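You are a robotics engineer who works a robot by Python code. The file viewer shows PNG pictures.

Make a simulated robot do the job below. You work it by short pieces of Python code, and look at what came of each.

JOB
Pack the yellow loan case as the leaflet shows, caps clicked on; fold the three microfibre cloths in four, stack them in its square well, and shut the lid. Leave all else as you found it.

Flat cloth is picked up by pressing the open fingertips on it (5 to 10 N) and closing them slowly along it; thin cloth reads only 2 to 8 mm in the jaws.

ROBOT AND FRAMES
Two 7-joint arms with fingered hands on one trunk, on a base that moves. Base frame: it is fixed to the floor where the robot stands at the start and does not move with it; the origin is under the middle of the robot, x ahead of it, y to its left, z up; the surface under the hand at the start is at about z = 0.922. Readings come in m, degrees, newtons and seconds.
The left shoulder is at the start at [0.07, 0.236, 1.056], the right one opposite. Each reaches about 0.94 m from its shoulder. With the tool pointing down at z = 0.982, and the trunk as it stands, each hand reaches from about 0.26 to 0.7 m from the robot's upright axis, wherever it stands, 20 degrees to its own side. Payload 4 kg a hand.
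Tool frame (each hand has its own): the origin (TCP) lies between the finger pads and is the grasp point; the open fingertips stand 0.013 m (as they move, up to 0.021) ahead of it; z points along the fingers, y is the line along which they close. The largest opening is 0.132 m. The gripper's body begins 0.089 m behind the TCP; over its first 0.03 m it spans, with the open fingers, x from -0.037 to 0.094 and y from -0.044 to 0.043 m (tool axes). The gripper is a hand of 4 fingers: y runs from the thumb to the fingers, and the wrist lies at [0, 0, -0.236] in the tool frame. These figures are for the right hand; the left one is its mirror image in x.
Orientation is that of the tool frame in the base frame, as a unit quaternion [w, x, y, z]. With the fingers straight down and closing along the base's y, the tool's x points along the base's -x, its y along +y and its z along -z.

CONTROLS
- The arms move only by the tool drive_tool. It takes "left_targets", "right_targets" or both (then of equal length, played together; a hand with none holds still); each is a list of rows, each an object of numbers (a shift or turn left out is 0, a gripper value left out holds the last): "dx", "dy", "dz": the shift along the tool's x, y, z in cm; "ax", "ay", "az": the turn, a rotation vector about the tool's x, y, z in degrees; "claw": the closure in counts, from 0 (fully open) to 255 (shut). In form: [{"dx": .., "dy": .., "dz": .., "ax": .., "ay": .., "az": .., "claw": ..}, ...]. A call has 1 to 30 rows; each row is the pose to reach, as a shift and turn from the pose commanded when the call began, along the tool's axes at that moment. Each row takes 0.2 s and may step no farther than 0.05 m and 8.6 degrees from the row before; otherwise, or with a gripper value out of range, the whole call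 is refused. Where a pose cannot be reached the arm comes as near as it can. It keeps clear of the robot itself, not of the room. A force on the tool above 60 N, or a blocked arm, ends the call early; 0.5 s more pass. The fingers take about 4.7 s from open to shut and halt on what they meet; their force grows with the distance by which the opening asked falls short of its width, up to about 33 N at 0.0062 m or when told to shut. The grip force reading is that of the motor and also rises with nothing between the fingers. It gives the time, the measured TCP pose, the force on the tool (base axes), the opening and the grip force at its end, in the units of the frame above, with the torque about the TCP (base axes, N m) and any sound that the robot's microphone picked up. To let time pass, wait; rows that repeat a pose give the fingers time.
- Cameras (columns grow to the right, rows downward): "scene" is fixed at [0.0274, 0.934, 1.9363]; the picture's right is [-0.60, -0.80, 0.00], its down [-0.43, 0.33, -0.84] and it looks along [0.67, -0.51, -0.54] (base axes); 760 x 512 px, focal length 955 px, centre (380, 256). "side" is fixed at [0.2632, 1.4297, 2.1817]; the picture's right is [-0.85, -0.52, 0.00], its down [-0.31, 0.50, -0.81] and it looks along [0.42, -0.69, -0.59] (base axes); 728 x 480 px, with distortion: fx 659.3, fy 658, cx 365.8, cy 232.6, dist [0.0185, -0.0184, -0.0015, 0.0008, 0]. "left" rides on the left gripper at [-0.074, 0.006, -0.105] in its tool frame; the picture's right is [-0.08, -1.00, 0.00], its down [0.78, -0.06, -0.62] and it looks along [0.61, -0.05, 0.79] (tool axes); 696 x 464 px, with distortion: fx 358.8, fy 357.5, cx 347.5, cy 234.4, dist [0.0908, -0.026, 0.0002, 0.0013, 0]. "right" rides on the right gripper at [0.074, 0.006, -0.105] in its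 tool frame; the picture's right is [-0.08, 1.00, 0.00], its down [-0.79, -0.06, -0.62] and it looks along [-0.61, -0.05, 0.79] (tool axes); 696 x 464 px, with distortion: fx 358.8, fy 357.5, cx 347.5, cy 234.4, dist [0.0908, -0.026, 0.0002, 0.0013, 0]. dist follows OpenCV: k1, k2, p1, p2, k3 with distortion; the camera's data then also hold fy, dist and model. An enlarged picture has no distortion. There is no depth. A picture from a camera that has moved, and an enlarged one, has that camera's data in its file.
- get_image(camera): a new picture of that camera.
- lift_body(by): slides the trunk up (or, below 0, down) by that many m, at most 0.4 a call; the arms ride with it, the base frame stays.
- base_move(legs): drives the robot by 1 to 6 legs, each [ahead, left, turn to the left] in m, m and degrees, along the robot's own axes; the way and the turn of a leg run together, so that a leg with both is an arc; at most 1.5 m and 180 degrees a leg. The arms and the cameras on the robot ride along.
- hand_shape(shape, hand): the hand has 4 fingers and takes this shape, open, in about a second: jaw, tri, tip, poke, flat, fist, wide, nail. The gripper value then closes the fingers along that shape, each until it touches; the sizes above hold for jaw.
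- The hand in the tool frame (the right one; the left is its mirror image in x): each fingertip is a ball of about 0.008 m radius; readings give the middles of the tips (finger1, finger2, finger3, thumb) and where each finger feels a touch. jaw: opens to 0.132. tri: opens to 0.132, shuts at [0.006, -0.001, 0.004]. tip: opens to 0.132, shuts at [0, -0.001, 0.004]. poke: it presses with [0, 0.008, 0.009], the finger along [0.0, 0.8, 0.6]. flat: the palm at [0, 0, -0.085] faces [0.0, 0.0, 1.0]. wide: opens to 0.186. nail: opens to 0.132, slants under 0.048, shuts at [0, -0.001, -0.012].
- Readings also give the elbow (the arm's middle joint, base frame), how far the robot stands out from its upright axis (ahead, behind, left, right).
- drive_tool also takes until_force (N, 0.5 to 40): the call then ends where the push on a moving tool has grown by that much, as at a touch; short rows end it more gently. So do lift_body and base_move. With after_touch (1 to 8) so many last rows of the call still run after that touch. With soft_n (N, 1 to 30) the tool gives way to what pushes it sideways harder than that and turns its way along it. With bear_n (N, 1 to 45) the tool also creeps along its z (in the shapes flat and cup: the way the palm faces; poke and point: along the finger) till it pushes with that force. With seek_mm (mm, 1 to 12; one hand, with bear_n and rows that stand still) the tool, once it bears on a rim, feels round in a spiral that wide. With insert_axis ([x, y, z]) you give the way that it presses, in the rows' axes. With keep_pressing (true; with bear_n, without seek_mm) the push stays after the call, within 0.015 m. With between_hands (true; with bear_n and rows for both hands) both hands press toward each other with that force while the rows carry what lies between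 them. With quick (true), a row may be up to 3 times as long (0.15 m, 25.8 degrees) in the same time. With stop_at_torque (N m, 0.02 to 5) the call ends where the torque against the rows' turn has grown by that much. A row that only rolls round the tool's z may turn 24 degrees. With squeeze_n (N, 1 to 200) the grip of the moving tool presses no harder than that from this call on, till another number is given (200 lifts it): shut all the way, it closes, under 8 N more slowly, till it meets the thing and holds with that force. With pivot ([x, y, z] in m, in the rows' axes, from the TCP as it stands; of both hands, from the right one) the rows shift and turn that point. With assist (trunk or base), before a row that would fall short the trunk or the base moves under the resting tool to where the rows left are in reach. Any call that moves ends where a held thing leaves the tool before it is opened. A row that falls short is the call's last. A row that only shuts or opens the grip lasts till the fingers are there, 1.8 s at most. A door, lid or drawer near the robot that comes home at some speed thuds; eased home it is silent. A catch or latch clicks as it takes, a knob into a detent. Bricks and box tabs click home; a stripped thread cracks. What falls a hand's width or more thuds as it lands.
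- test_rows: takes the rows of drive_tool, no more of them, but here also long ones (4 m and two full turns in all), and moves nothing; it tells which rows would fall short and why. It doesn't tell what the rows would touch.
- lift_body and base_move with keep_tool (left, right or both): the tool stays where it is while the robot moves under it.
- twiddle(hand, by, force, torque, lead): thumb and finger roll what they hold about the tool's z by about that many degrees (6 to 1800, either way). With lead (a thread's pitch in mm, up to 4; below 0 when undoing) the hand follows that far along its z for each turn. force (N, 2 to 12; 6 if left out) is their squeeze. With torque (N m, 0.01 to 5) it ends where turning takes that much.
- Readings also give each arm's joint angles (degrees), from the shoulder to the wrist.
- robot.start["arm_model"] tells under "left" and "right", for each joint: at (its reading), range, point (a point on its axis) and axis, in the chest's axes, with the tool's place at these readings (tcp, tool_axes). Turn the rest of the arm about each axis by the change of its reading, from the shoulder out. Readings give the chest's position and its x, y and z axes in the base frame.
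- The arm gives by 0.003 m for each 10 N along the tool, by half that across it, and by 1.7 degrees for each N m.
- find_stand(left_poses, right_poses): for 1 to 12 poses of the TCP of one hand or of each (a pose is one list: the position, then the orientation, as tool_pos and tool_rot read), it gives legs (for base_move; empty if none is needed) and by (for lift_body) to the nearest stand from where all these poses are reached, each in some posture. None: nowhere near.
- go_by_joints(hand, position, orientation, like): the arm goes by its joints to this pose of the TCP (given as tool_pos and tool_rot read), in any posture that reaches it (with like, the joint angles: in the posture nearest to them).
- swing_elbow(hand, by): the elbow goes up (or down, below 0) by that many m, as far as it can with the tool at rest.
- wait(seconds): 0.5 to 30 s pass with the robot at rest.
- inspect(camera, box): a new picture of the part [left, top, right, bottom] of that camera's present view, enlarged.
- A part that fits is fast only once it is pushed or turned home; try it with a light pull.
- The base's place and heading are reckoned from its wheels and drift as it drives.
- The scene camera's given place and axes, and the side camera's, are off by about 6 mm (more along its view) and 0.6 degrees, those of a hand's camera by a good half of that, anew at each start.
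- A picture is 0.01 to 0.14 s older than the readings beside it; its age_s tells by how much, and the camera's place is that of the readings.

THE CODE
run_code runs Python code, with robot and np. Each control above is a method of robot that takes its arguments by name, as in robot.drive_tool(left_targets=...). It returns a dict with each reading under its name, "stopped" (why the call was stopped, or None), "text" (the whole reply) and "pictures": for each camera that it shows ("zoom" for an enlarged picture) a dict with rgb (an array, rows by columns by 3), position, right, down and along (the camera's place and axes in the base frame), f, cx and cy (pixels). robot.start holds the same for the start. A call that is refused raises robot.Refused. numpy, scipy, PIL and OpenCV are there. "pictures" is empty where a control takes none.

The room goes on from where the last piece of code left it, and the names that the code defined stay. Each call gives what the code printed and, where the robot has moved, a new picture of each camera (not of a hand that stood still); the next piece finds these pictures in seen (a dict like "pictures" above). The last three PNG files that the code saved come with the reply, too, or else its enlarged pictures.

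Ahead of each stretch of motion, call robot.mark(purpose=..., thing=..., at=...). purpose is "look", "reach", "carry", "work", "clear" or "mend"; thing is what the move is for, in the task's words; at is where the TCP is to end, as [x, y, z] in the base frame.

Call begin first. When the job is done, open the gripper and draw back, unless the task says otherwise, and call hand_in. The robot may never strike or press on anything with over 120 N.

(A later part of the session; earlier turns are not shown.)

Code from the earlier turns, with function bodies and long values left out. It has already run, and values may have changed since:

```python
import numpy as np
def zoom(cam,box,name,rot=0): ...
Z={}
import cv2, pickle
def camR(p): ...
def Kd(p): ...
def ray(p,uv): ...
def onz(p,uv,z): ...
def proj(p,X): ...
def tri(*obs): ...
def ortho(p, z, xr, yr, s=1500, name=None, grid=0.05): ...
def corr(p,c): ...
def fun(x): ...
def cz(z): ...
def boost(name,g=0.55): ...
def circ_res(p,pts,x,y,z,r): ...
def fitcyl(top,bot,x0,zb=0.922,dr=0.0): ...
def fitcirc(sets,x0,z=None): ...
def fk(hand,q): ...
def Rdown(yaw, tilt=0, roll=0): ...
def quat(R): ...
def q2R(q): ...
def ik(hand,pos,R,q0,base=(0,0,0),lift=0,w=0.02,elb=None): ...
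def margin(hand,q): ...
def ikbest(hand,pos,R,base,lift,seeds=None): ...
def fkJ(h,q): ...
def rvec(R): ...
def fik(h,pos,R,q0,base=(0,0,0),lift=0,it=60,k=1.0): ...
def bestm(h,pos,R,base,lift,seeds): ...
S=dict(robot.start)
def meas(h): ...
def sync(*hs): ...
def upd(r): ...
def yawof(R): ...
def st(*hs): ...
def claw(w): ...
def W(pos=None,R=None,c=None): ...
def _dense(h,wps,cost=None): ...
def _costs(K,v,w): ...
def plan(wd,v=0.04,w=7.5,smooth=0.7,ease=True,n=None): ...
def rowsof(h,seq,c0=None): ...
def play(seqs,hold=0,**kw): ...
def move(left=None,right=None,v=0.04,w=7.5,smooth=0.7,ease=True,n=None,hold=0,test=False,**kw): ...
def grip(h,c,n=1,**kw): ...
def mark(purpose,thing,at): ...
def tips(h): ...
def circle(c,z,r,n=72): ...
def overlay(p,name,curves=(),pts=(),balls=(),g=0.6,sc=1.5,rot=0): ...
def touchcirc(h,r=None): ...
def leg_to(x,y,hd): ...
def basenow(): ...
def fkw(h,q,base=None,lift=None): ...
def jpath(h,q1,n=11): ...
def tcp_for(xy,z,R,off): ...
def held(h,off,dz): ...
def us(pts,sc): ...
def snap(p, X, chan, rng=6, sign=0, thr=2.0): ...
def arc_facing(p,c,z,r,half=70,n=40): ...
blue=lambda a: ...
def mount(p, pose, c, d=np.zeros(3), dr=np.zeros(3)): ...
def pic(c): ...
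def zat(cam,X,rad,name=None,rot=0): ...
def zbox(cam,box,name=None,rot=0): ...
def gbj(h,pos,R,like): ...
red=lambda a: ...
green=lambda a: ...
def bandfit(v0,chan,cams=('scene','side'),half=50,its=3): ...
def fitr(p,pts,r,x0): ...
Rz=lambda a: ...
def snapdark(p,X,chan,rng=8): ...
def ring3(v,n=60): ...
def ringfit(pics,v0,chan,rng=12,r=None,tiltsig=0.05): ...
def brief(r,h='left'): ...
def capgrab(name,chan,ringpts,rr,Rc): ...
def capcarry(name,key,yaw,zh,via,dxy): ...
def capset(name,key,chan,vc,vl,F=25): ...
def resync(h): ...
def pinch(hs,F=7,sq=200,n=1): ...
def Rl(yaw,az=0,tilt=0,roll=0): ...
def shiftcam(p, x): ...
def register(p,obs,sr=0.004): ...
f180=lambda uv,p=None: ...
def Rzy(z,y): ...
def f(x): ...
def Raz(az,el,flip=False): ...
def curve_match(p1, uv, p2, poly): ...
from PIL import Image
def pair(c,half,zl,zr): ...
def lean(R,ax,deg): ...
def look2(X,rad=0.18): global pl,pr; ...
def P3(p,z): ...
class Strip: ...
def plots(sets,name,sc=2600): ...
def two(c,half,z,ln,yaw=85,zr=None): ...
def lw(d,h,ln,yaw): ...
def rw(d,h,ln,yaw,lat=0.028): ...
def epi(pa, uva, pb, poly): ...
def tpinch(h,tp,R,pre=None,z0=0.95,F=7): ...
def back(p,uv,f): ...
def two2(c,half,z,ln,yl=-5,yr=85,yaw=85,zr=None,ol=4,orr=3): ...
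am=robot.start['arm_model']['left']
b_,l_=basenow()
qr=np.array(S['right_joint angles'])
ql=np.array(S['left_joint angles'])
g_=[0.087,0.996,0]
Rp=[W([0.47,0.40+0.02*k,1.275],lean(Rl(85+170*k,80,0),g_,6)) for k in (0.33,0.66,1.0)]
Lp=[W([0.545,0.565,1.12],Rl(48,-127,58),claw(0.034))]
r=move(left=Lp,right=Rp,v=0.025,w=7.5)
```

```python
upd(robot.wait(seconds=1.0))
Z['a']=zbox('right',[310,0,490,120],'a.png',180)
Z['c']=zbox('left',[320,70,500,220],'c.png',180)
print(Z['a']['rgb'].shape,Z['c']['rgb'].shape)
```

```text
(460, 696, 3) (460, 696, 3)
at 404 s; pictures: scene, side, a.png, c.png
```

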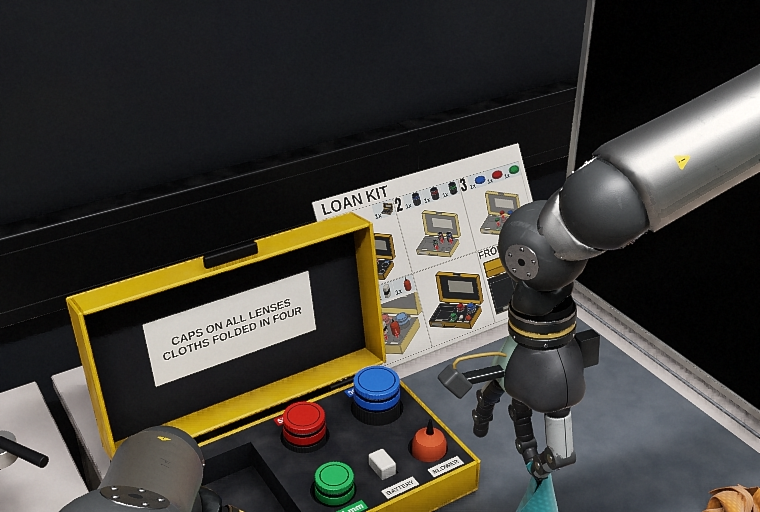

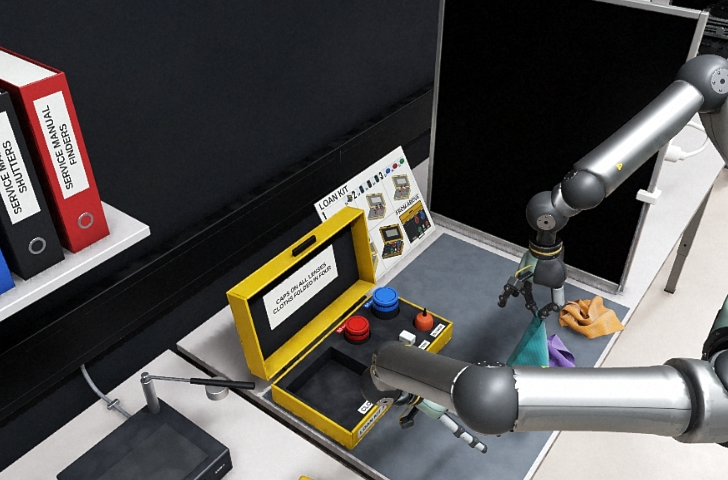

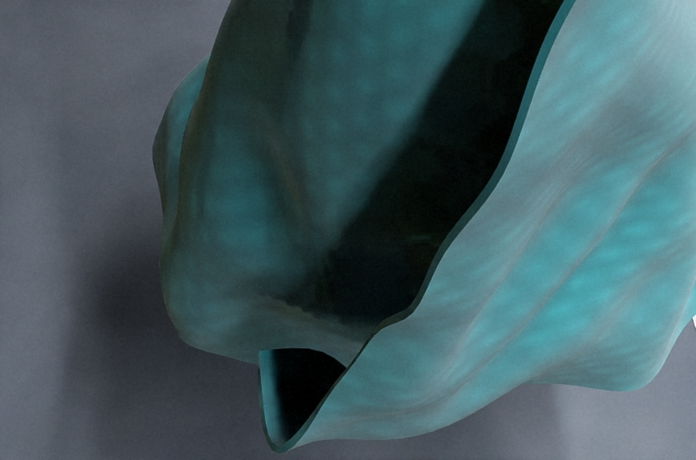

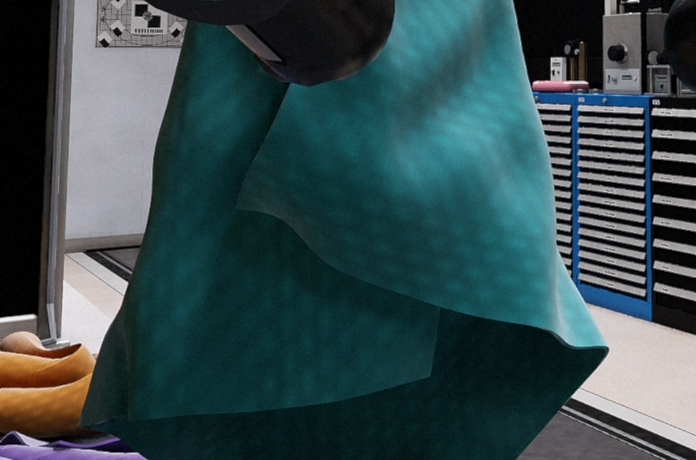

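```python
polyR=[(570,0),(510,150),(440,250),(410,310),(380,325),(320,410),(285,452),(268,420),(262,352)]
for uv in [(237,207),(250,170),(270,125),(288,88)]:
    print(uv,epi(Z['c'],uv,Z['a'],polyR))
polyB=[(285,452),(310,440),(400,440),(470,415),(530,382),(600,390),(645,388),(690,315)]
for uv in [(237,207),(270,215),(330,265),(440,308),(550,332),(607,348)]:
    print('B',uv,epi(Z['c'],uv,Z['a'],polyB))
for z in (1.06,1.08,1.1):
    print(z,onz(Z['a'],f180((262,352)),z),onz(Z['a'],f180((285,452)),z))
```

```text
(237, 207) (array([0.518, 0.427, 1.079]), np.float64(0.008234102806512036))
(250, 170) (array([0.517, 0.429, 1.088]), np.float64(0.00627004189183958))
(270, 125) (array([0.516, 0.432, 1.098]), np.float64(0.002959157097328707))
(288, 88) (array([0.514, 0.435, 1.106]), np.float64(5.7375008449633055e-05))
B (237, 207) (array([0.521, 0.443, 1.081]), np.float64(0.0152084634800758))
B (270, 215) (array([0.518, 0.444, 1.079]), np.float64(0.00822814317732954))
B (330, 265) (array([0.508, 0.444, 1.068]), np.float64(0.000354030542226121))
B (440, 308) (array([0.482, 0.448, 1.056]), np.float64(0.00018447080616331438))
B (550, 332) (array([0.452, 0.451, 1.047]), np.float64(0.0002880739229479115))
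B (607, 348) (array([0.428, 0.444, 1.038]), np.float64(1.993796777785458e-05))
1.06 [0.514 0.425 1.06 ] [0.514 0.443 1.06 ]
1.08 [0.514 0.429 1.08 ] [0.514 0.446 1.08 ]
1.1 [0.514 0.433 1.1  ] [0.514 0.448 1.1  ]
at 404 s; pictures: none, as the robot has not moved
```

```python
tr=tips('right')
z=zat('left',(tr[1]+tr[3])/2,0.05,'a.png',180)
im=np.ascontiguousarray(z['rgb']).copy()
for t in (tr[1],tr[3]):
    u=proj(z,t)[0] if np.ndim(proj(z,t))>1 else proj(z,t)
    cv2.circle(im,(int(u[0]),int(u[1])),int(z['f']*0.008/np.linalg.norm(t-np.array(z['position']))),(255,0,0),1)
im=np.clip(im.astype(float)*1.8,0,255).astype(np.uint8)
Image.fromarray(im).rotate(180).save('a.png')
z2=zbox('left',[380,110,470,190],'c.png',180)
im=np.clip(z2['rgb'].astype(float)*2.0,0,255).astype(np.uint8); Image.fromarray(im).rotate(180).save('c.png')
print(z2['position'],Z['a']['position'])
```

```text
[0.625 0.67  1.109] [0.513 0.486 1.374]
at 404 s; pictures: a.png, c.png
```

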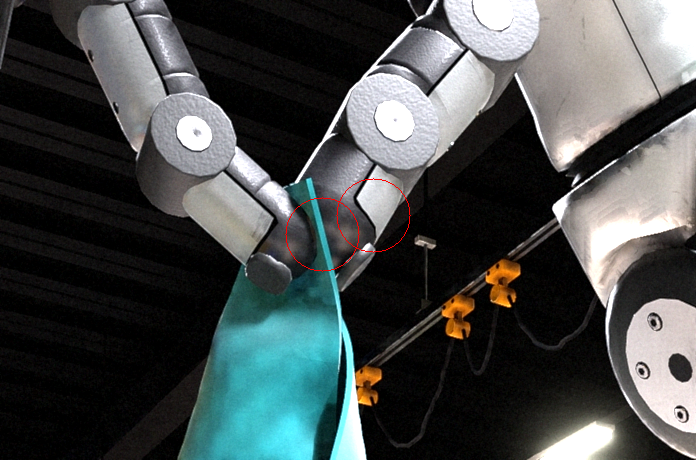

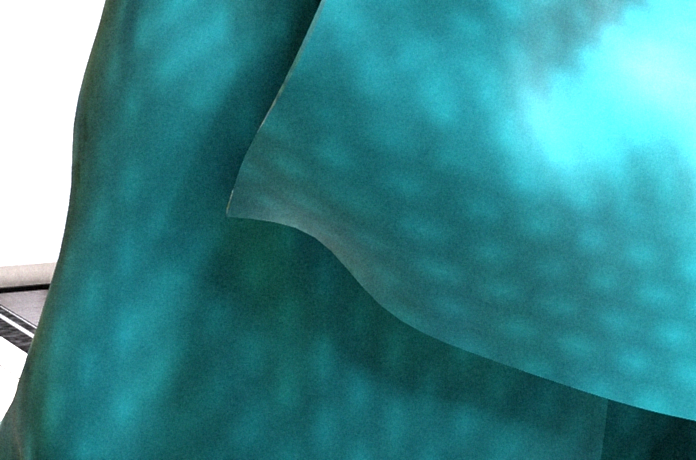

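```python
def shp(p,d):
    q=dict(p); q['position']=(np.array(p['position'])+np.array(d)); return q
Za=shp(Z['a'],[0.0068,-0.0034,-0.002])
for uv in [(237,207),(250,170),(270,125),(288,88)]:
    print(uv,epi(Z['c'],uv,Za,polyR))
for uv in [(270,215),(330,265),(440,308),(550,332),(607,348)]:
    print('B',uv,epi(Z['c'],uv,Za,polyB))
for q in polyR: print(q,[onz(Za,f180(q),zz).round(3).tolist() for zz in (1.09,1.12,1.16)])
print('cone body',[onz(Za,f180(q),1.05).round(3).tolist() for q in [(165,290),(250,360),(360,345)]])
ql=np.array(S['left_joint angles'])
for pos in ([0.51,0.44,1.09],[0.47,0.50,1.09],[0.45,0.54,1.09]):
  for be in (-20,-5,10):
    for tl in (35,50):
        m,q,P=bestm('left',np.array(pos),Rl(be-5,be-180,tl),b_,l_,[ql])
        print(pos,be,tl,round(m),np.round(q))
```

```text
(237, 207) (array([0.522, 0.426, 1.08 ]), np.float64(0.0008289941519802793))
(250, 170) (array([0.522, 0.432, 1.088]), np.float64(2.2739229753068425e-05))
(270, 125) (array([0.522, 0.442, 1.098]), np.float64(2.0874436637999632e-05))
(288, 88) (array([0.519, 0.445, 1.106]), np.float64(0.00011085578606664963))
B (270, 215) (array([0.521, 0.442, 1.079]), np.float64(0.0007625473008752729))
B (330, 265) (array([0.508, 0.443, 1.068]), np.float64(0.00035391535853315304))
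B (440, 308) (array([0.479, 0.444, 1.055]), np.float64(3.142409285364638e-06))
B (550, 332) (array([0.451, 0.45 , 1.047]), np.float64(0.00010050826793755629))
B (607, 348) (array([0.43 , 0.442, 1.038]), np.float64(0.007032240242654125))
(570, 0) [[0.447, 0.384, 1.09], [0.455, 0.394, 1.12], [0.465, 0.408, 1.16]]
(510, 150) [[0.469, 0.409, 1.09], [0.474, 0.417, 1.12], [0.481, 0.427, 1.16]]
(440, 250) [[0.487, 0.422, 1.09], [0.49, 0.428, 1.12], [0.495, 0.437, 1.16]]
(410, 310) [[0.495, 0.43, 1.09], [0.497, 0.435, 1.12], [0.501, 0.443, 1.16]]
(380, 325) [[0.5, 0.43, 1.09], [0.503, 0.436, 1.12], [0.505, 0.443, 1.16]]
(320, 410) [[0.514, 0.44, 1.09], [0.514, 0.444, 1.12], [0.515, 0.45, 1.16]]
(285, 452) [[0.521, 0.444, 1.09], [0.52, 0.448, 1.12], [0.52, 0.453, 1.16]]
(268, 420) [[0.522, 0.438, 1.09], [0.522, 0.443, 1.12], [0.522, 0.449, 1.16]]
(262, 352) [[0.521, 0.428, 1.09], [0.521, 0.434, 1.12], [0.521, 0.441, 1.16]]
cone body [[0.537, 0.403, 1.05], [0.524, 0.421, 1.05], [0.503, 0.425, 1.05]]
[0.51, 0.44, 1.09] -20 35 7 [ 101.   -7. -140.   66.  -72.   59. -138.]
[0.51, 0.44, 1.09] -20 50 -23 [ 101.  -19. -170.   59.  -20.   91. -106.]
[0.51, 0.44, 1.09] -5 35 12 [ 101.    2. -135.   70.  -67.   57. -122.]
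[0.51, 0.44, 1.09] -5 50 -13 [  99.  -10. -160.   59.  -37.   88. -109.]
[0.51, 0.44, 1.09] 10 35 18 [ 100.   11. -129.   77.  -61.   53. -105.]
[0.51, 0.44, 1.09] 10 50 1 [  96.   -0. -146.   59.  -59.   81. -115.]
[0.47, 0.5, 1.09] -20 35 13 [ 104.    7. -134.   86.  -69.   48. -131.]
[0.47, 0.5, 1.09] -20 50 -10 [ 101.  -11. -157.   68.  -68.   77. -145.]
[0.47, 0.5, 1.09] -5 35 16 [ 103.   15. -131.   88.  -66.   47. -118.]
[0.47, 0.5, 1.09] -5 50 1 [  98.    0. -146.   68.  -73.   73. -137.]
[0.47, 0.5, 1.09] 10 35 19 [ 102.   23. -128.   92.  -62.   45. -104.]
[0.47, 0.5, 1.09] 10 50 11 [  97.   14. -136.   75.  -67.   66. -119.]
[0.45, 0.54, 1.09] -20 35 13 [ 105.   14. -134.   95.  -69.   43. -130.]
[0.45, 0.54, 1.09] -20 50 1 [ 100.   -1. -146.   75.  -78.   64. -149.]
[0.45, 0.54, 1.09] -5 35 16 [ 104.   22. -131.   96.  -67.   43. -118.]
[0.45, 0.54, 1.09] -5 50 6 [ 100.    9. -141.   77.  -74.   64. -135.]
[0.45, 0.54, 1.09] 10 35 19 [ 103.   30. -128.   98.  -63.   41. -105.]
[0.45, 0.54, 1.09] 10 50 12 [  98.   21. -135.   82.  -68.   61. -119.]
at 404 s; pictures: none, as the robot has not moved
```

```python
RA=Rl(3,-172,43)
tA=np.array([0.509,0.442,1.094])
Lp=[W([0.57,0.51,1.135],Rl(24,-150,50),claw(0.024)),W(tA-0.045*RA[:,2],RA,claw(0.018))]
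t=move(left=Lp+[W(tA,RA)],v=0.025,test=True)
if 'every row' in t['text']:
    mark('reach','teal microfibre cloth',tA)
    r=move(left=Lp,v=0.025)
    brief(r,'left')
    look2(tA,0.12)
    Z['c']=zat('left',tA,0.05,'c.png',180)
    print(f180(proj(Z['c'],tA).ravel()))
```

```text
10 rows: every row is in reach
left fingertips at the last pose, as now bent (base frame): [[0.527, 0.546, 1.082], [0.502, 0.467, 1.088], [0.49, 0.542, 1.111], [0.508, 0.417, 1.093]]
clock: 406.6
left_tool_pos: [0.5395, 0.4474, 1.1271]
left_tool_rot: [-0.367, -0.025, 0.929, -0.042]
left_wrist_force: [0.3, -0.1, 0.7]
left_ft_torque: [0.02, -0.04, -0.03]
left_width: 0.0184
left_gripper_force: 0.0
left_fingertips: [[-0.0229, 0.102, -0.0119], [0.0003, 0.0174, 0.0058], [0.0228, 0.0996, -0.0105], [0.0006, -0.0191, 0.0027]]
left_joint angles: [103.8, 0.2, -145.8, 62.8, -57.4, 78.0, -113.4]
left_elbow: [0.4729, 0.5911, 1.5149]
chest position: [0.0448, 0.4158, 1.4566]
(np.float64(346.62871816857523), np.float64(232.25997650275303))
at 408 s; pictures: scene, left, side, l.png, r.png, c.png
```

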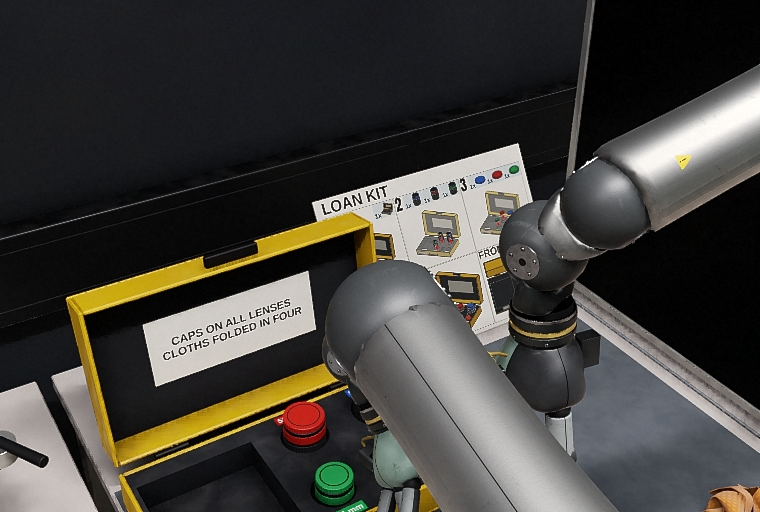

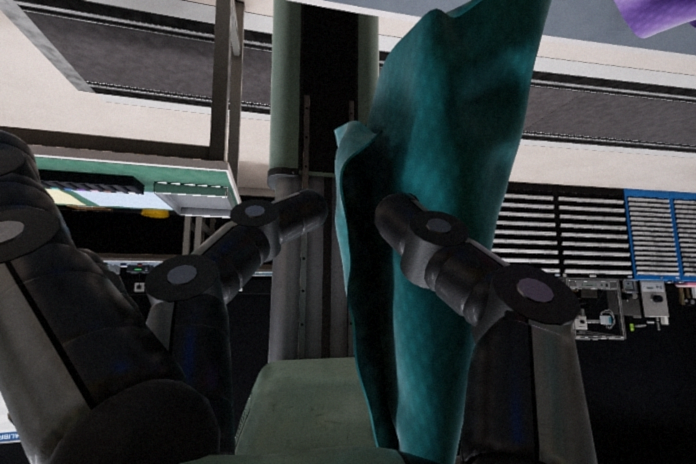

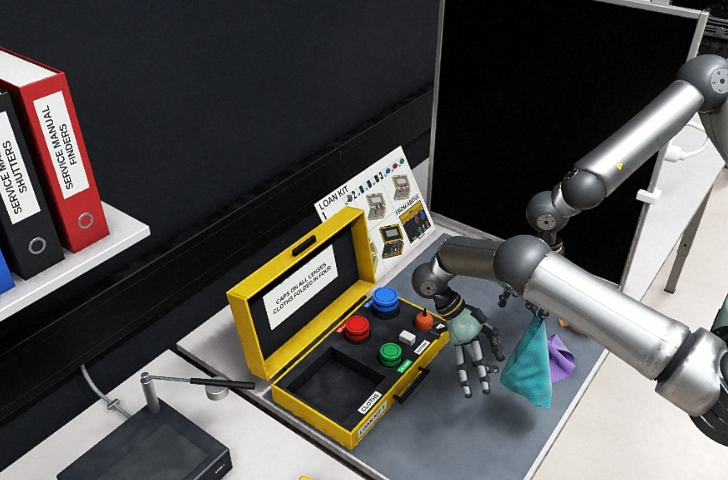

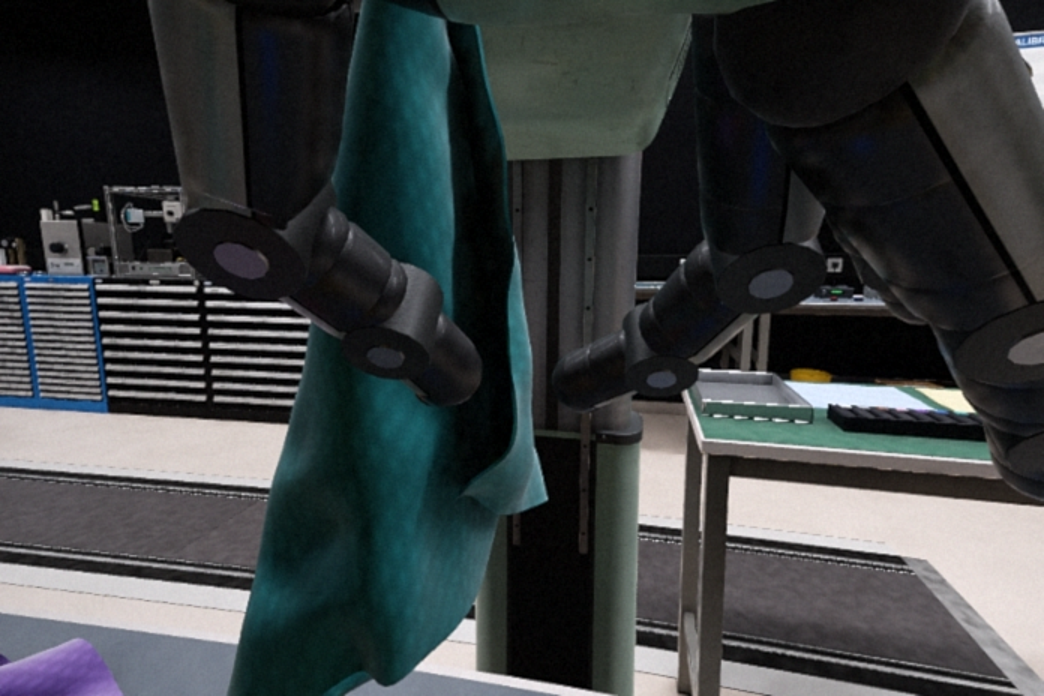

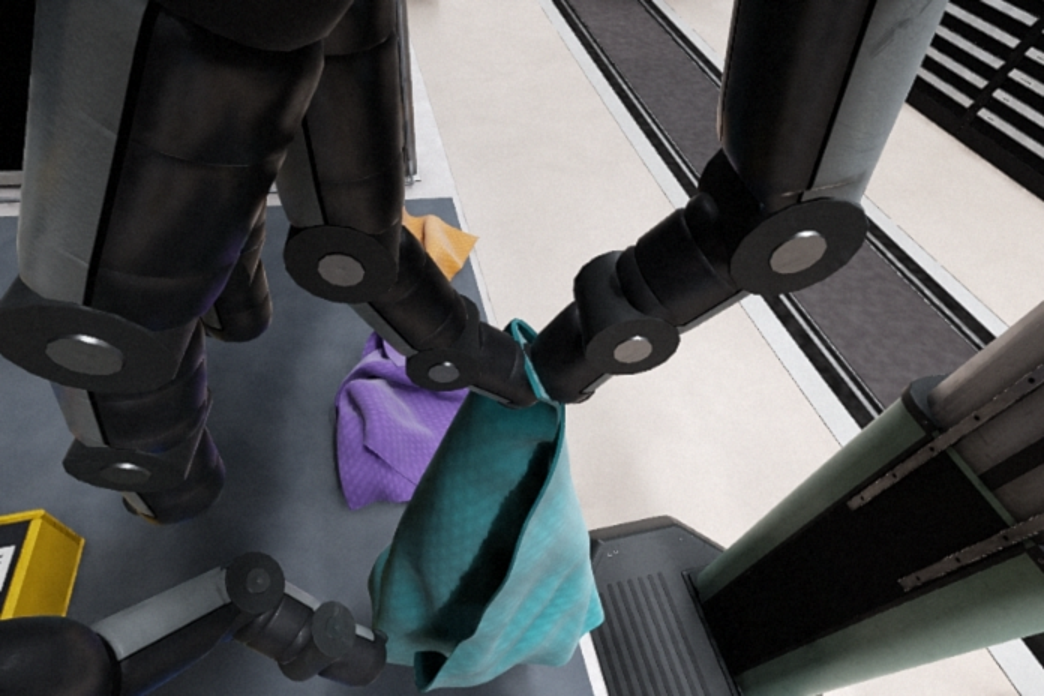

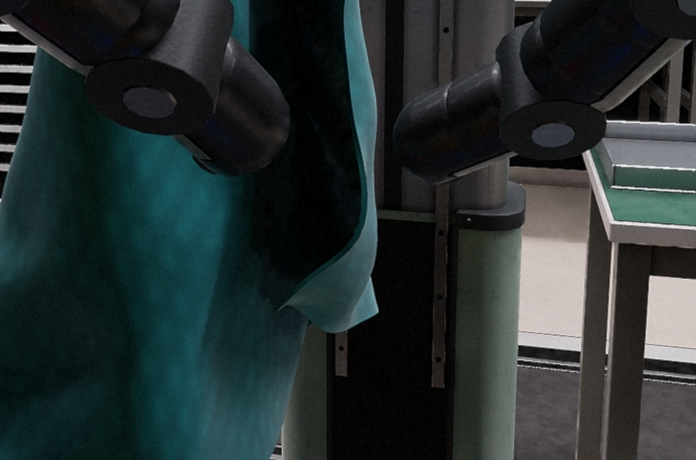

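```python
tA=np.array([0.510,0.446,1.094])
r=move(left=[W(tA,RA,claw(0.015))],v=0.02)
Z['c0']=zat('left',tA,0.05,'a.png',180)
r=grip('left',255)
brief(r,'left')
Z['c']=zat('left',tA,0.05,'c.png',180)
Z['a']=zbox('right',[310,0,490,120],'b.png',180)
```

```text
clock: 411.3
left_tool_pos: [0.5101, 0.4467, 1.0945]
left_tool_rot: [-0.364, -0.022, 0.93, -0.043]
left_wrist_force: [0.4, -0.2, 0.8]
left_mean force: [0.31, -0.21, 0.76]
left_ft_torque: [0.03, -0.06, -0.01]
left_width: 0.0
left_gripper_force: 33.0
left_fingertips: [[-0.0228, 0.0945, -0.0049], [0.0003, 0.0066, 0.0071], [0.0232, 0.0937, -0.0051], [-0.0002, -0.0093, 0.0036]]
left_joint angles: [100.9, 4.9, -139.2, 69.4, -57.6, 68.0, -110.2]
left_elbow: [0.478, 0.6158, 1.4989]
chest position: [0.0445, 0.4153, 1.4566]
at 412 s; pictures: scene, left, side, a.png, c.png, b.png
```

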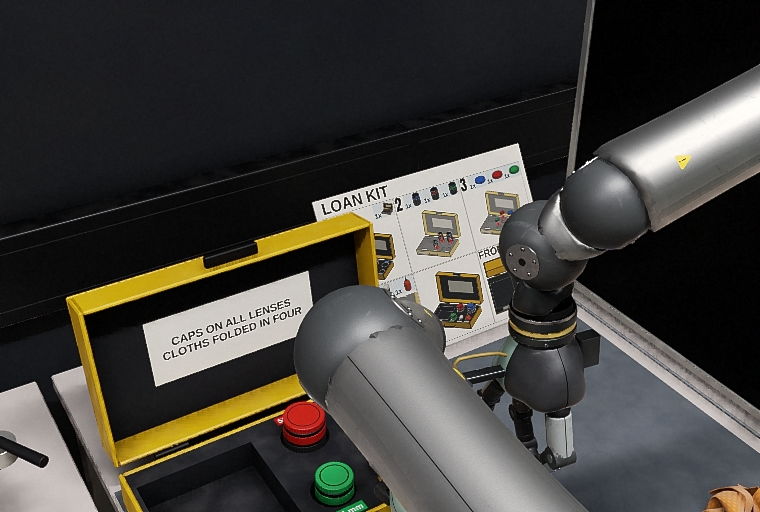

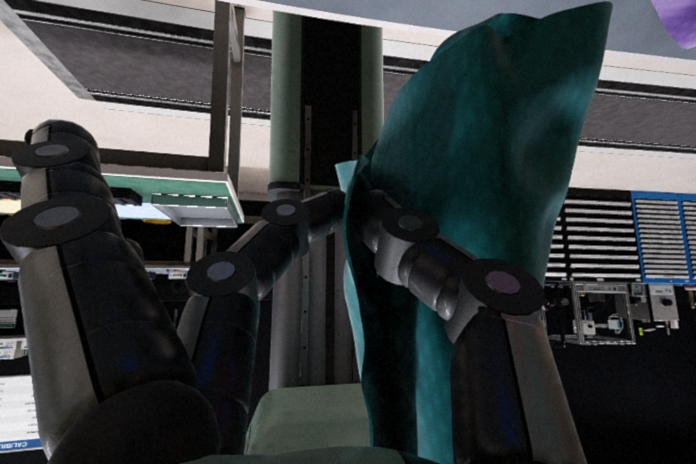

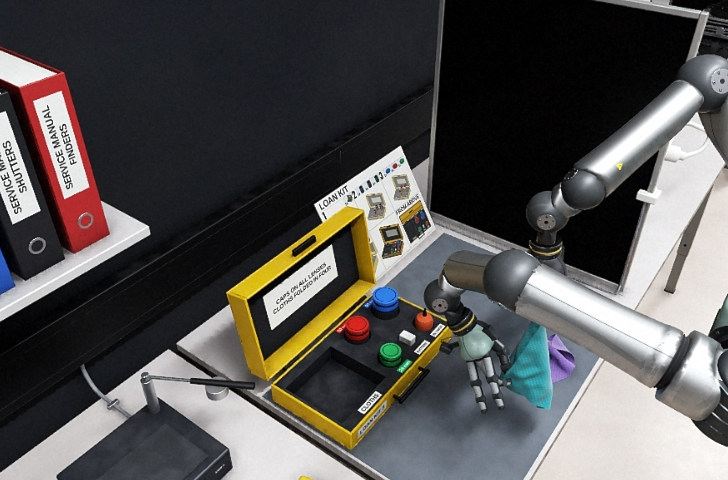

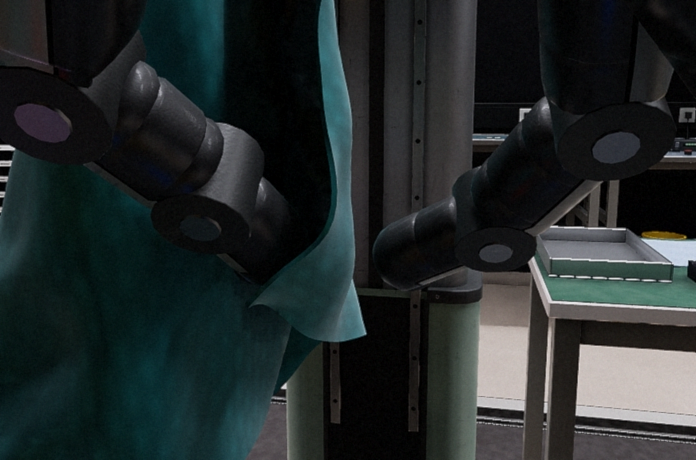

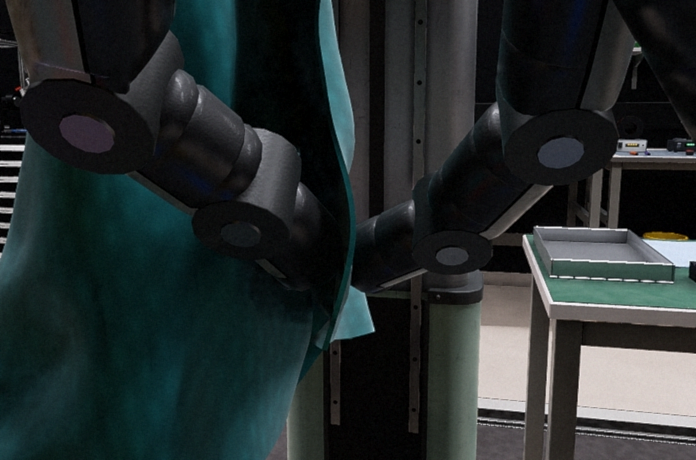

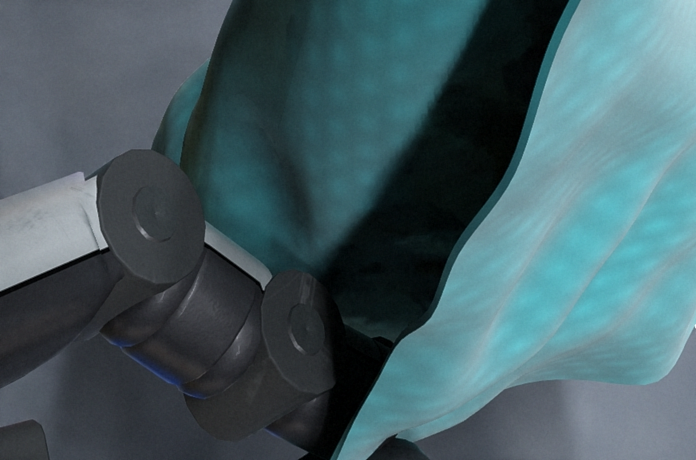

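```python
e=two((0.43,0.481),0.097,1.19,13)
Lp=[W([0.51,0.50,1.115],Rl(32,-143,40)),W([0.485,0.55,1.155],Rl(60,-125,24)),e[0]]
Rp=[W([0.465,0.41,1.265],lean(Rl(198,80,0),g_,7)),W([0.45,0.395,1.235],lean(Rl(141,80,1),g_,9)),e[1]]
t=move(left=Lp,right=Rp,v=0.025,test=True)
if 'every row' in t['text']:
    mark('work','teal microfibre cloth',e[0][0])
    r=move(left=Lp,right=Rp,v=0.025)
    brief(r,'both')
    look2(np.array([0.43,0.48,1.1]),0.2)
```

```text
25 rows: every row is in reach
left fingertips at the last pose, as now bent (base frame): [[0.363, 0.608, 1.202], [0.43, 0.579, 1.185], [0.36, 0.563, 1.205], [0.446, 0.578, 1.185]]
right fingertips at the last pose, as now bent (base frame): [[0.344, 0.367, 1.202], [0.414, 0.384, 1.186], [0.347, 0.412, 1.205], [0.425, 0.382, 1.187]]
clock: 419.3
left_tool_pos: [0.4378, 0.5793, 1.1906]
left_tool_rot: [-0.102, -0.673, 0.73, 0.057]
left_wrist_force: [0.1, 0.0, 0.9]
left_ft_torque: [0.02, -0.04, -0.02]
left_width: 0.0
left_gripper_force: 32.7
left_fingertips: [[-0.0231, 0.0777, 0.004], [0.0003, 0.0066, 0.0071], [0.0226, 0.0784, 0.004], [-0.0001, -0.0065, 0.0028]]
left_joint angles: [119.2, 46.7, -118.0, 126.6, -72.0, 25.3, -11.5]
left_elbow: [0.3881, 0.8511, 1.5699]
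right_tool_pos: [0.4214, 0.3822, 1.1904]
right_tool_rot: [-0.057, -0.669, 0.734, 0.1]
right_wrist_force: [-0.1, 0.4, -0.1]
right_ft_torque: [-0.06, 0.0, 0.08]
right_width: 0.0
right_gripper_force: 33.2
right_fingertips: [[0.0232, 0.0772, 0.0037], [0.0002, 0.0083, 0.0057], [-0.0228, 0.0779, 0.004], [0.0001, -0.0036, 0.0022]]
right_joint angles: [114.1, 12.6, -109.9, 111.9, -62.8, 28.7, 9.8]
right_elbow: [0.397, 0.094, 1.5881]
chest position: [0.0436, 0.4163, 1.4567]
at 420 s; pictures: scene, right, left, side, s2.png, l.png, r.png
```

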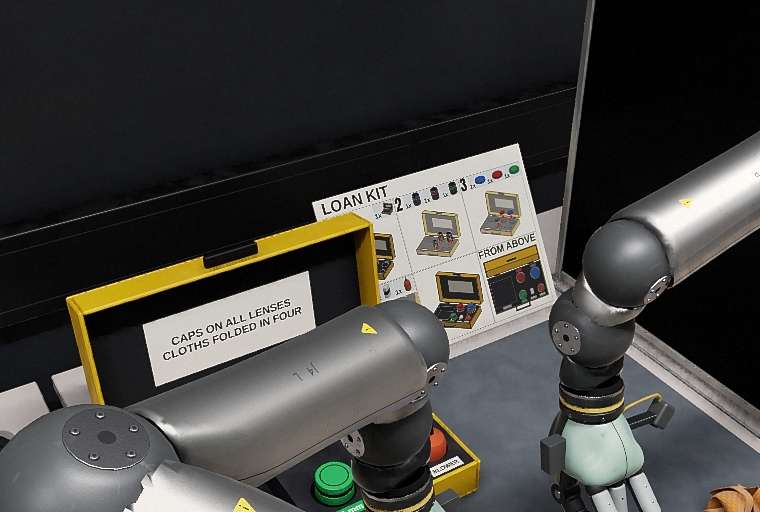

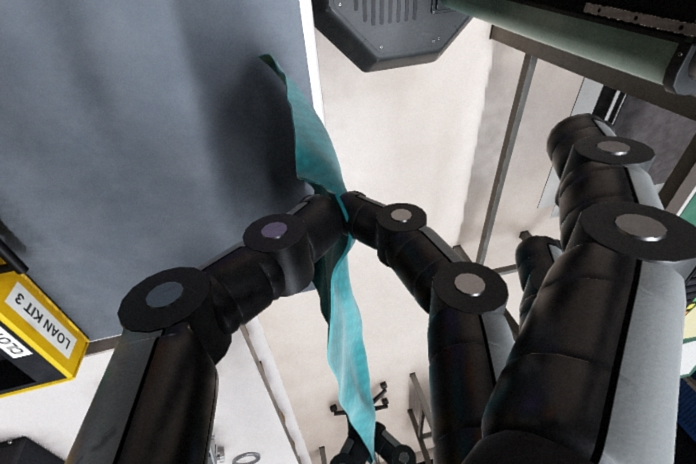

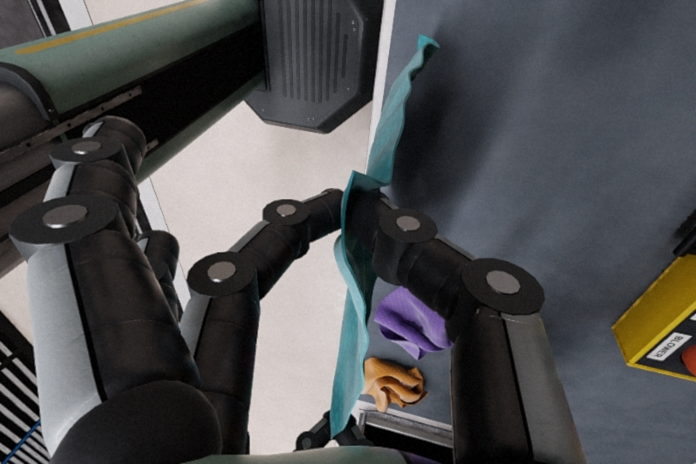

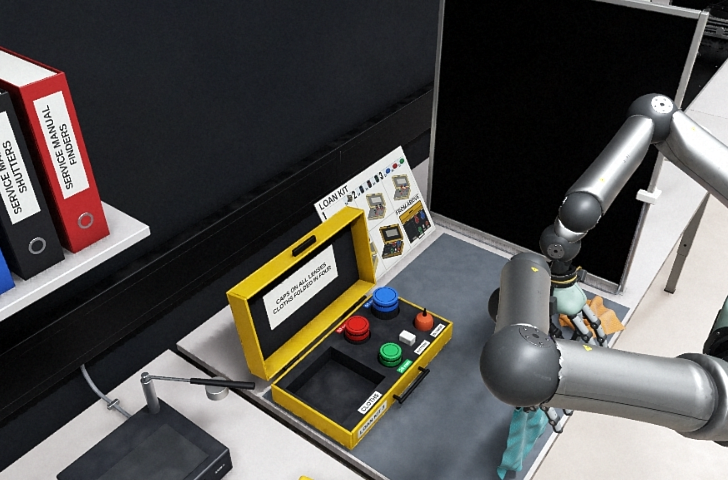

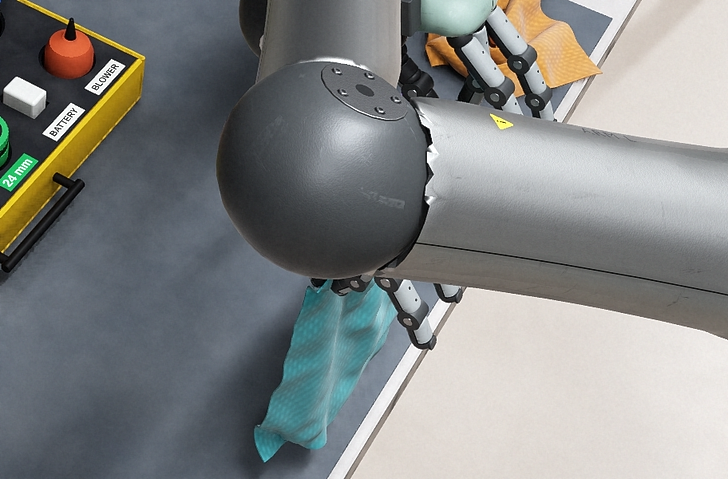

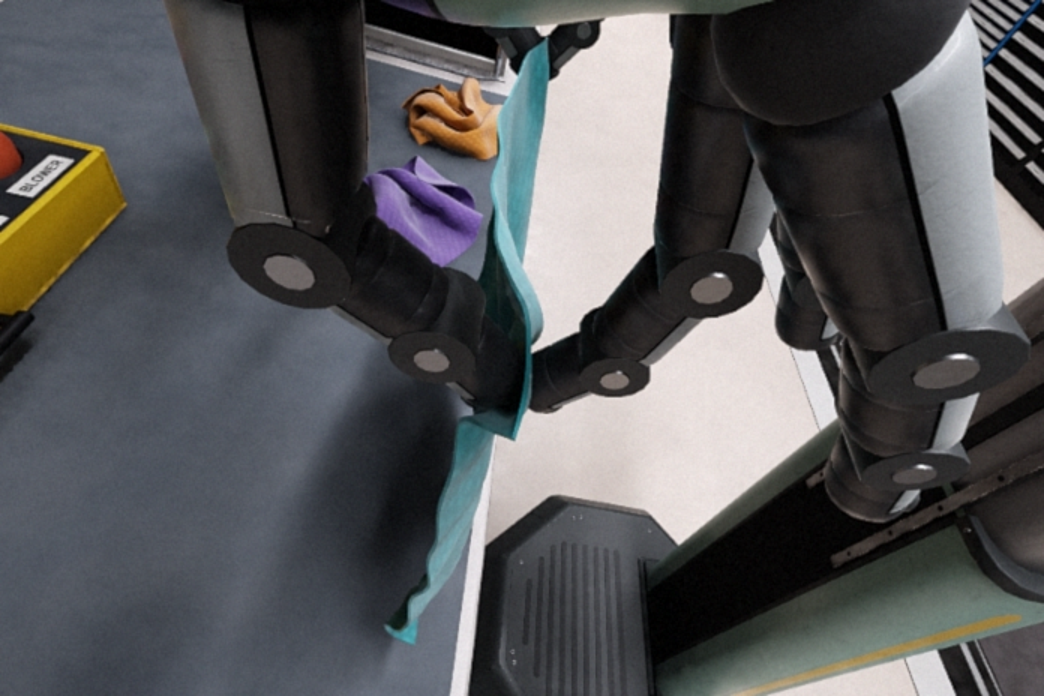

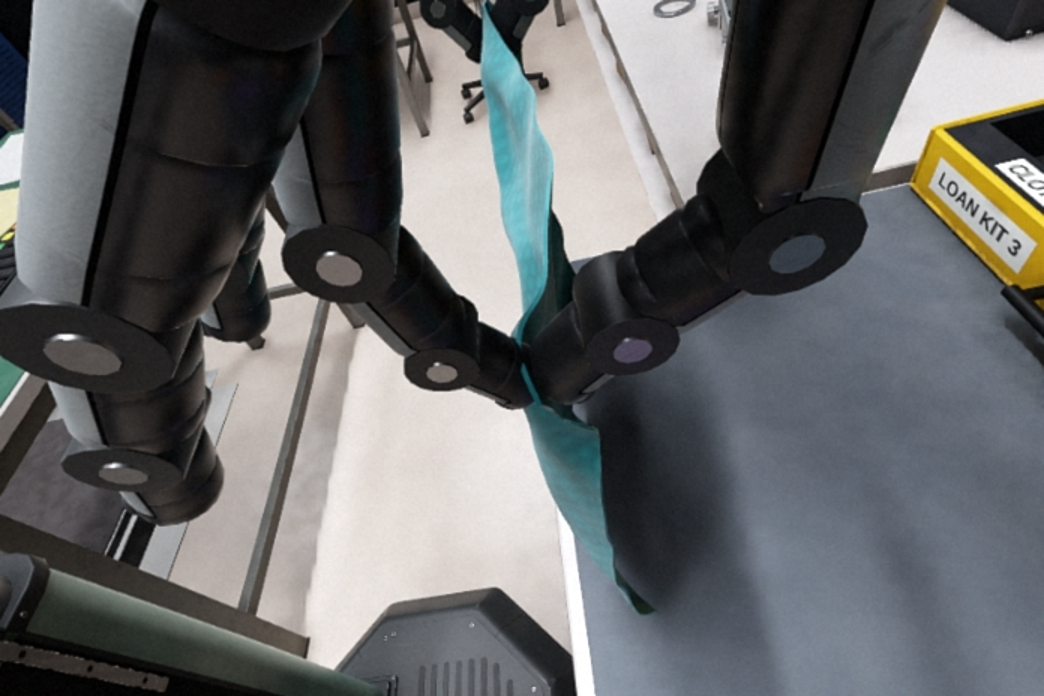

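```python
b_,l_=basenow()
qr=np.array(S['right_joint angles']); ql=np.array(S['left_joint angles'])
def fb(c,sp,z,yaw,ol,orr,ax=-5):
    f=np.array([np.cos(np.radians(ax)),np.sin(np.radians(ax)),0]); c=np.array([c[0],c[1],z])
    return (c+f*sp/2,Rl(yaw,ax+180,ol)),(c-f*sp/2,Rl(yaw,ax,orr))
for c in [(0.52,0.47),(0.55,0.47),(0.55,0.42)]:
  for yaw in (-5,7):
    for ol,orr in [(8,8),(15,8),(8,15),(15,15)]:
        L,R_=fb(c,0.11,0.936,yaw,ol,orr)
        ml,q1,P1=bestm('left',L[0],L[1],b_,l_,[np.r_[ql[:6],-100],[95,20,-125,90,-60,40,-100]])
        mr,q2,P2=bestm('right',R_[0],R_[1],b_,l_,[np.r_[qr[:6],100],[80,10,-100,100,-60,10,100]])
        print(c,yaw,ol,orr,round(ml),np.round(q1).astype(int),round(mr),np.round(q2).astype(int))
print(P1); print(P2)
```

```text
(0.52, 0.47) -5 8 8 24 [  84   13 -123   72  -59   11 -117] 13 [  77  -10 -116   83  -66  -18   92]
(0.52, 0.47) -5 15 8 22 [  83    8 -125   61  -62   23 -122] 13 [  77  -10 -116   83  -66  -18   92]
(0.52, 0.47) -5 8 15 24 [  84   13 -123   72  -59   11 -117] 13 [  76  -10 -116   86  -67  -27   96]
(0.52, 0.47) -5 15 15 22 [  83    8 -125   61  -62   23 -122] 13 [  76  -10 -116   86  -67  -27   96]
(0.52, 0.47) 7 8 8 25 [  84   13 -122   72  -59   11 -105] 13 [  77  -10 -116   83  -65  -17   80]
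(0.52, 0.47) 7 15 8 22 [  83    7 -125   61  -62   23 -110] 13 [  77  -10 -116   83  -65  -17   80]
(0.52, 0.47) 7 8 15 25 [  84   13 -122   72  -59   11 -105] 13 [  76  -10 -116   86  -67  -27   84]
(0.52, 0.47) 7 15 15 22 [  83    7 -125   61  -62   23 -110] 13 [  76  -10 -116   86  -67  -27   84]
(0.55, 0.47) -5 8 8 24 [  83    9 -123   63  -60   15 -122] 13 [  77  -10 -115   77  -65  -16   87]
(0.55, 0.47) -5 15 8 20 [  81    3 -127   49  -64   28 -128] 13 [  77  -10 -115   77  -65  -16   87]
(0.55, 0.47) -5 8 15 24 [  83    9 -123   63  -60   15 -122] 13 [  75  -10 -115   81  -66  -26   90]
(0.55, 0.47) -5 15 15 20 [  81    3 -127   49  -64   28 -128] 13 [  75  -10 -115   81  -66  -26   90]
(0.55, 0.47) 7 8 8 24 [  83    9 -123   63  -60   15 -110] 13 [  77  -10 -115   77  -65  -15   75]
(0.55, 0.47) 7 15 8 20 [  81    3 -127   49  -64   28 -116] 13 [  77  -10 -115   77  -65  -15   75]
(0.55, 0.47) 7 8 15 24 [  83    9 -123   63  -60   15 -110] 13 [  76  -10 -115   81  -66  -25   79]
(0.55, 0.47) 7 15 15 20 [  81    3 -127   49  -64   28 -116] 13 [  76  -10 -115   81  -66  -25   79]
(0.55, 0.42) -5 8 8 23 [  82    2 -124   56  -61   18 -120] 20 [  80   -3 -118   85  -62  -16   87]
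(0.55, 0.42) -5 15 8 17 [  79   -6 -130   39  -65   34 -128] 20 [  80   -3 -118   85  -62  -16   87]
(0.55, 0.42) -5 8 15 23 [  82    2 -124   56  -61   18 -120] 20 [  79   -3 -118   89  -63  -26   91]
(0.55, 0.42) -5 15 15 17 [  79   -6 -130   39  -65   34 -128] 20 [  79   -3 -118   89  -63  -26   91]
(0.55, 0.42) 7 8 8 23 [  82    2 -124   56  -61   18 -108] 20 [  80   -3 -118   85  -61  -16   76]
(0.55, 0.42) 7 15 8 17 [  79   -6 -130   39  -65   34 -116] 20 [  80   -3 -118   85  -61  -16   76]
(0.55, 0.42) 7 8 15 23 [  82    2 -124   56  -61   18 -108] 20 [  79   -3 -119   89  -62  -26   80]
(0.55, 0.42) 7 15 15 17 [  79   -6 -130   39  -65   34 -116] 20 [  79   -3 -119   89  -62  -26   80]
[[0.128 0.568 1.457]
 [0.136 0.641 1.457]
 [0.236 0.619 1.438]
 [0.461 0.545 1.374]
 [0.647 0.385 1.236]
 [0.666 0.41  1.164]
 [0.652 0.411 1.111]]
[[0.095 0.245 1.457]
 [0.088 0.173 1.457]
 [0.19  0.168 1.437]
 [0.427 0.184 1.377]
 [0.449 0.43  1.241]
 [0.434 0.43  1.164]
 [0.448 0.429 1.111]]
at 420 s; pictures: none, as the robot has not moved
```

```python
hf=0.102
path=[two((0.37,0.478),hf,1.16,18),two((0.362,0.474),hf,1.10,16),two((0.452,0.468),hf,1.035,6),two((0.568,0.459),hf,0.985,0),two((0.648,0.452),hf,0.962,0)]
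t=move(left=[p[0] for p in path],right=[p[1] for p in path],v=0.018,test=True)
if 'every row' in t['text']:
    mark('work','teal microfibre cloth',path[-1][1][0])
    r=move(left=[p[0] for p in path],right=[p[1] for p in path],v=0.018)
    brief(r,'both')
    look2(np.array([0.55,0.46,0.94]),0.2)
```

```text
27 rows: every row is in reach
left fingertips at the last pose, as now bent (base frame): [[0.581, 0.584, 0.956], [0.65, 0.555, 0.955], [0.577, 0.538, 0.959], [0.664, 0.554, 0.959]]
right fingertips at the last pose, as now bent (base frame): [[0.56, 0.332, 0.956], [0.631, 0.348, 0.956], [0.563, 0.378, 0.959], [0.643, 0.347, 0.96]]
clock: 426.0
left_tool_pos: [0.6566, 0.5546, 0.9626]
left_tool_rot: [-0.024, -0.673, 0.739, -0.024]
left_wrist_force: [0.2, -0.2, 0.6]
left_ft_torque: [0.05, 0.02, -0.01]
left_width: 0.0
left_gripper_force: 32.6
left_fingertips: [[-0.0231, 0.0777, 0.004], [0.0003, 0.0066, 0.0071], [0.0226, 0.0784, 0.004], [-0.0001, -0.0065, 0.0028]]
left_joint angles: [88.5, 25.3, -124.2, 73.3, -52.6, 10.2, -38.0]
left_elbow: [0.4681, 0.7331, 1.4302]
right_tool_pos: [0.6387, 0.347, 0.9618]
right_tool_rot: [0.018, -0.676, 0.736, 0.015]
right_wrist_force: [-0.2, 0.3, -0.3]
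right_ft_torque: [-0.05, -0.01, 0.02]
right_width: 0.0
right_gripper_force: 33.3
right_fingertips: [[0.0232, 0.0772, 0.0037], [0.0002, 0.0083, 0.0057], [-0.0228, 0.0779, 0.004], [0.0001, -0.0036, 0.0022]]
right_joint angles: [86.6, -2.5, -126.7, 57.0, -53.8, 16.8, -24.7]
right_elbow: [0.4309, 0.1779, 1.4171]
chest position: [0.0456, 0.4158, 1.4557]
at 426 s; pictures: scene, right, left, side, s2.png, l.png, r.png
```

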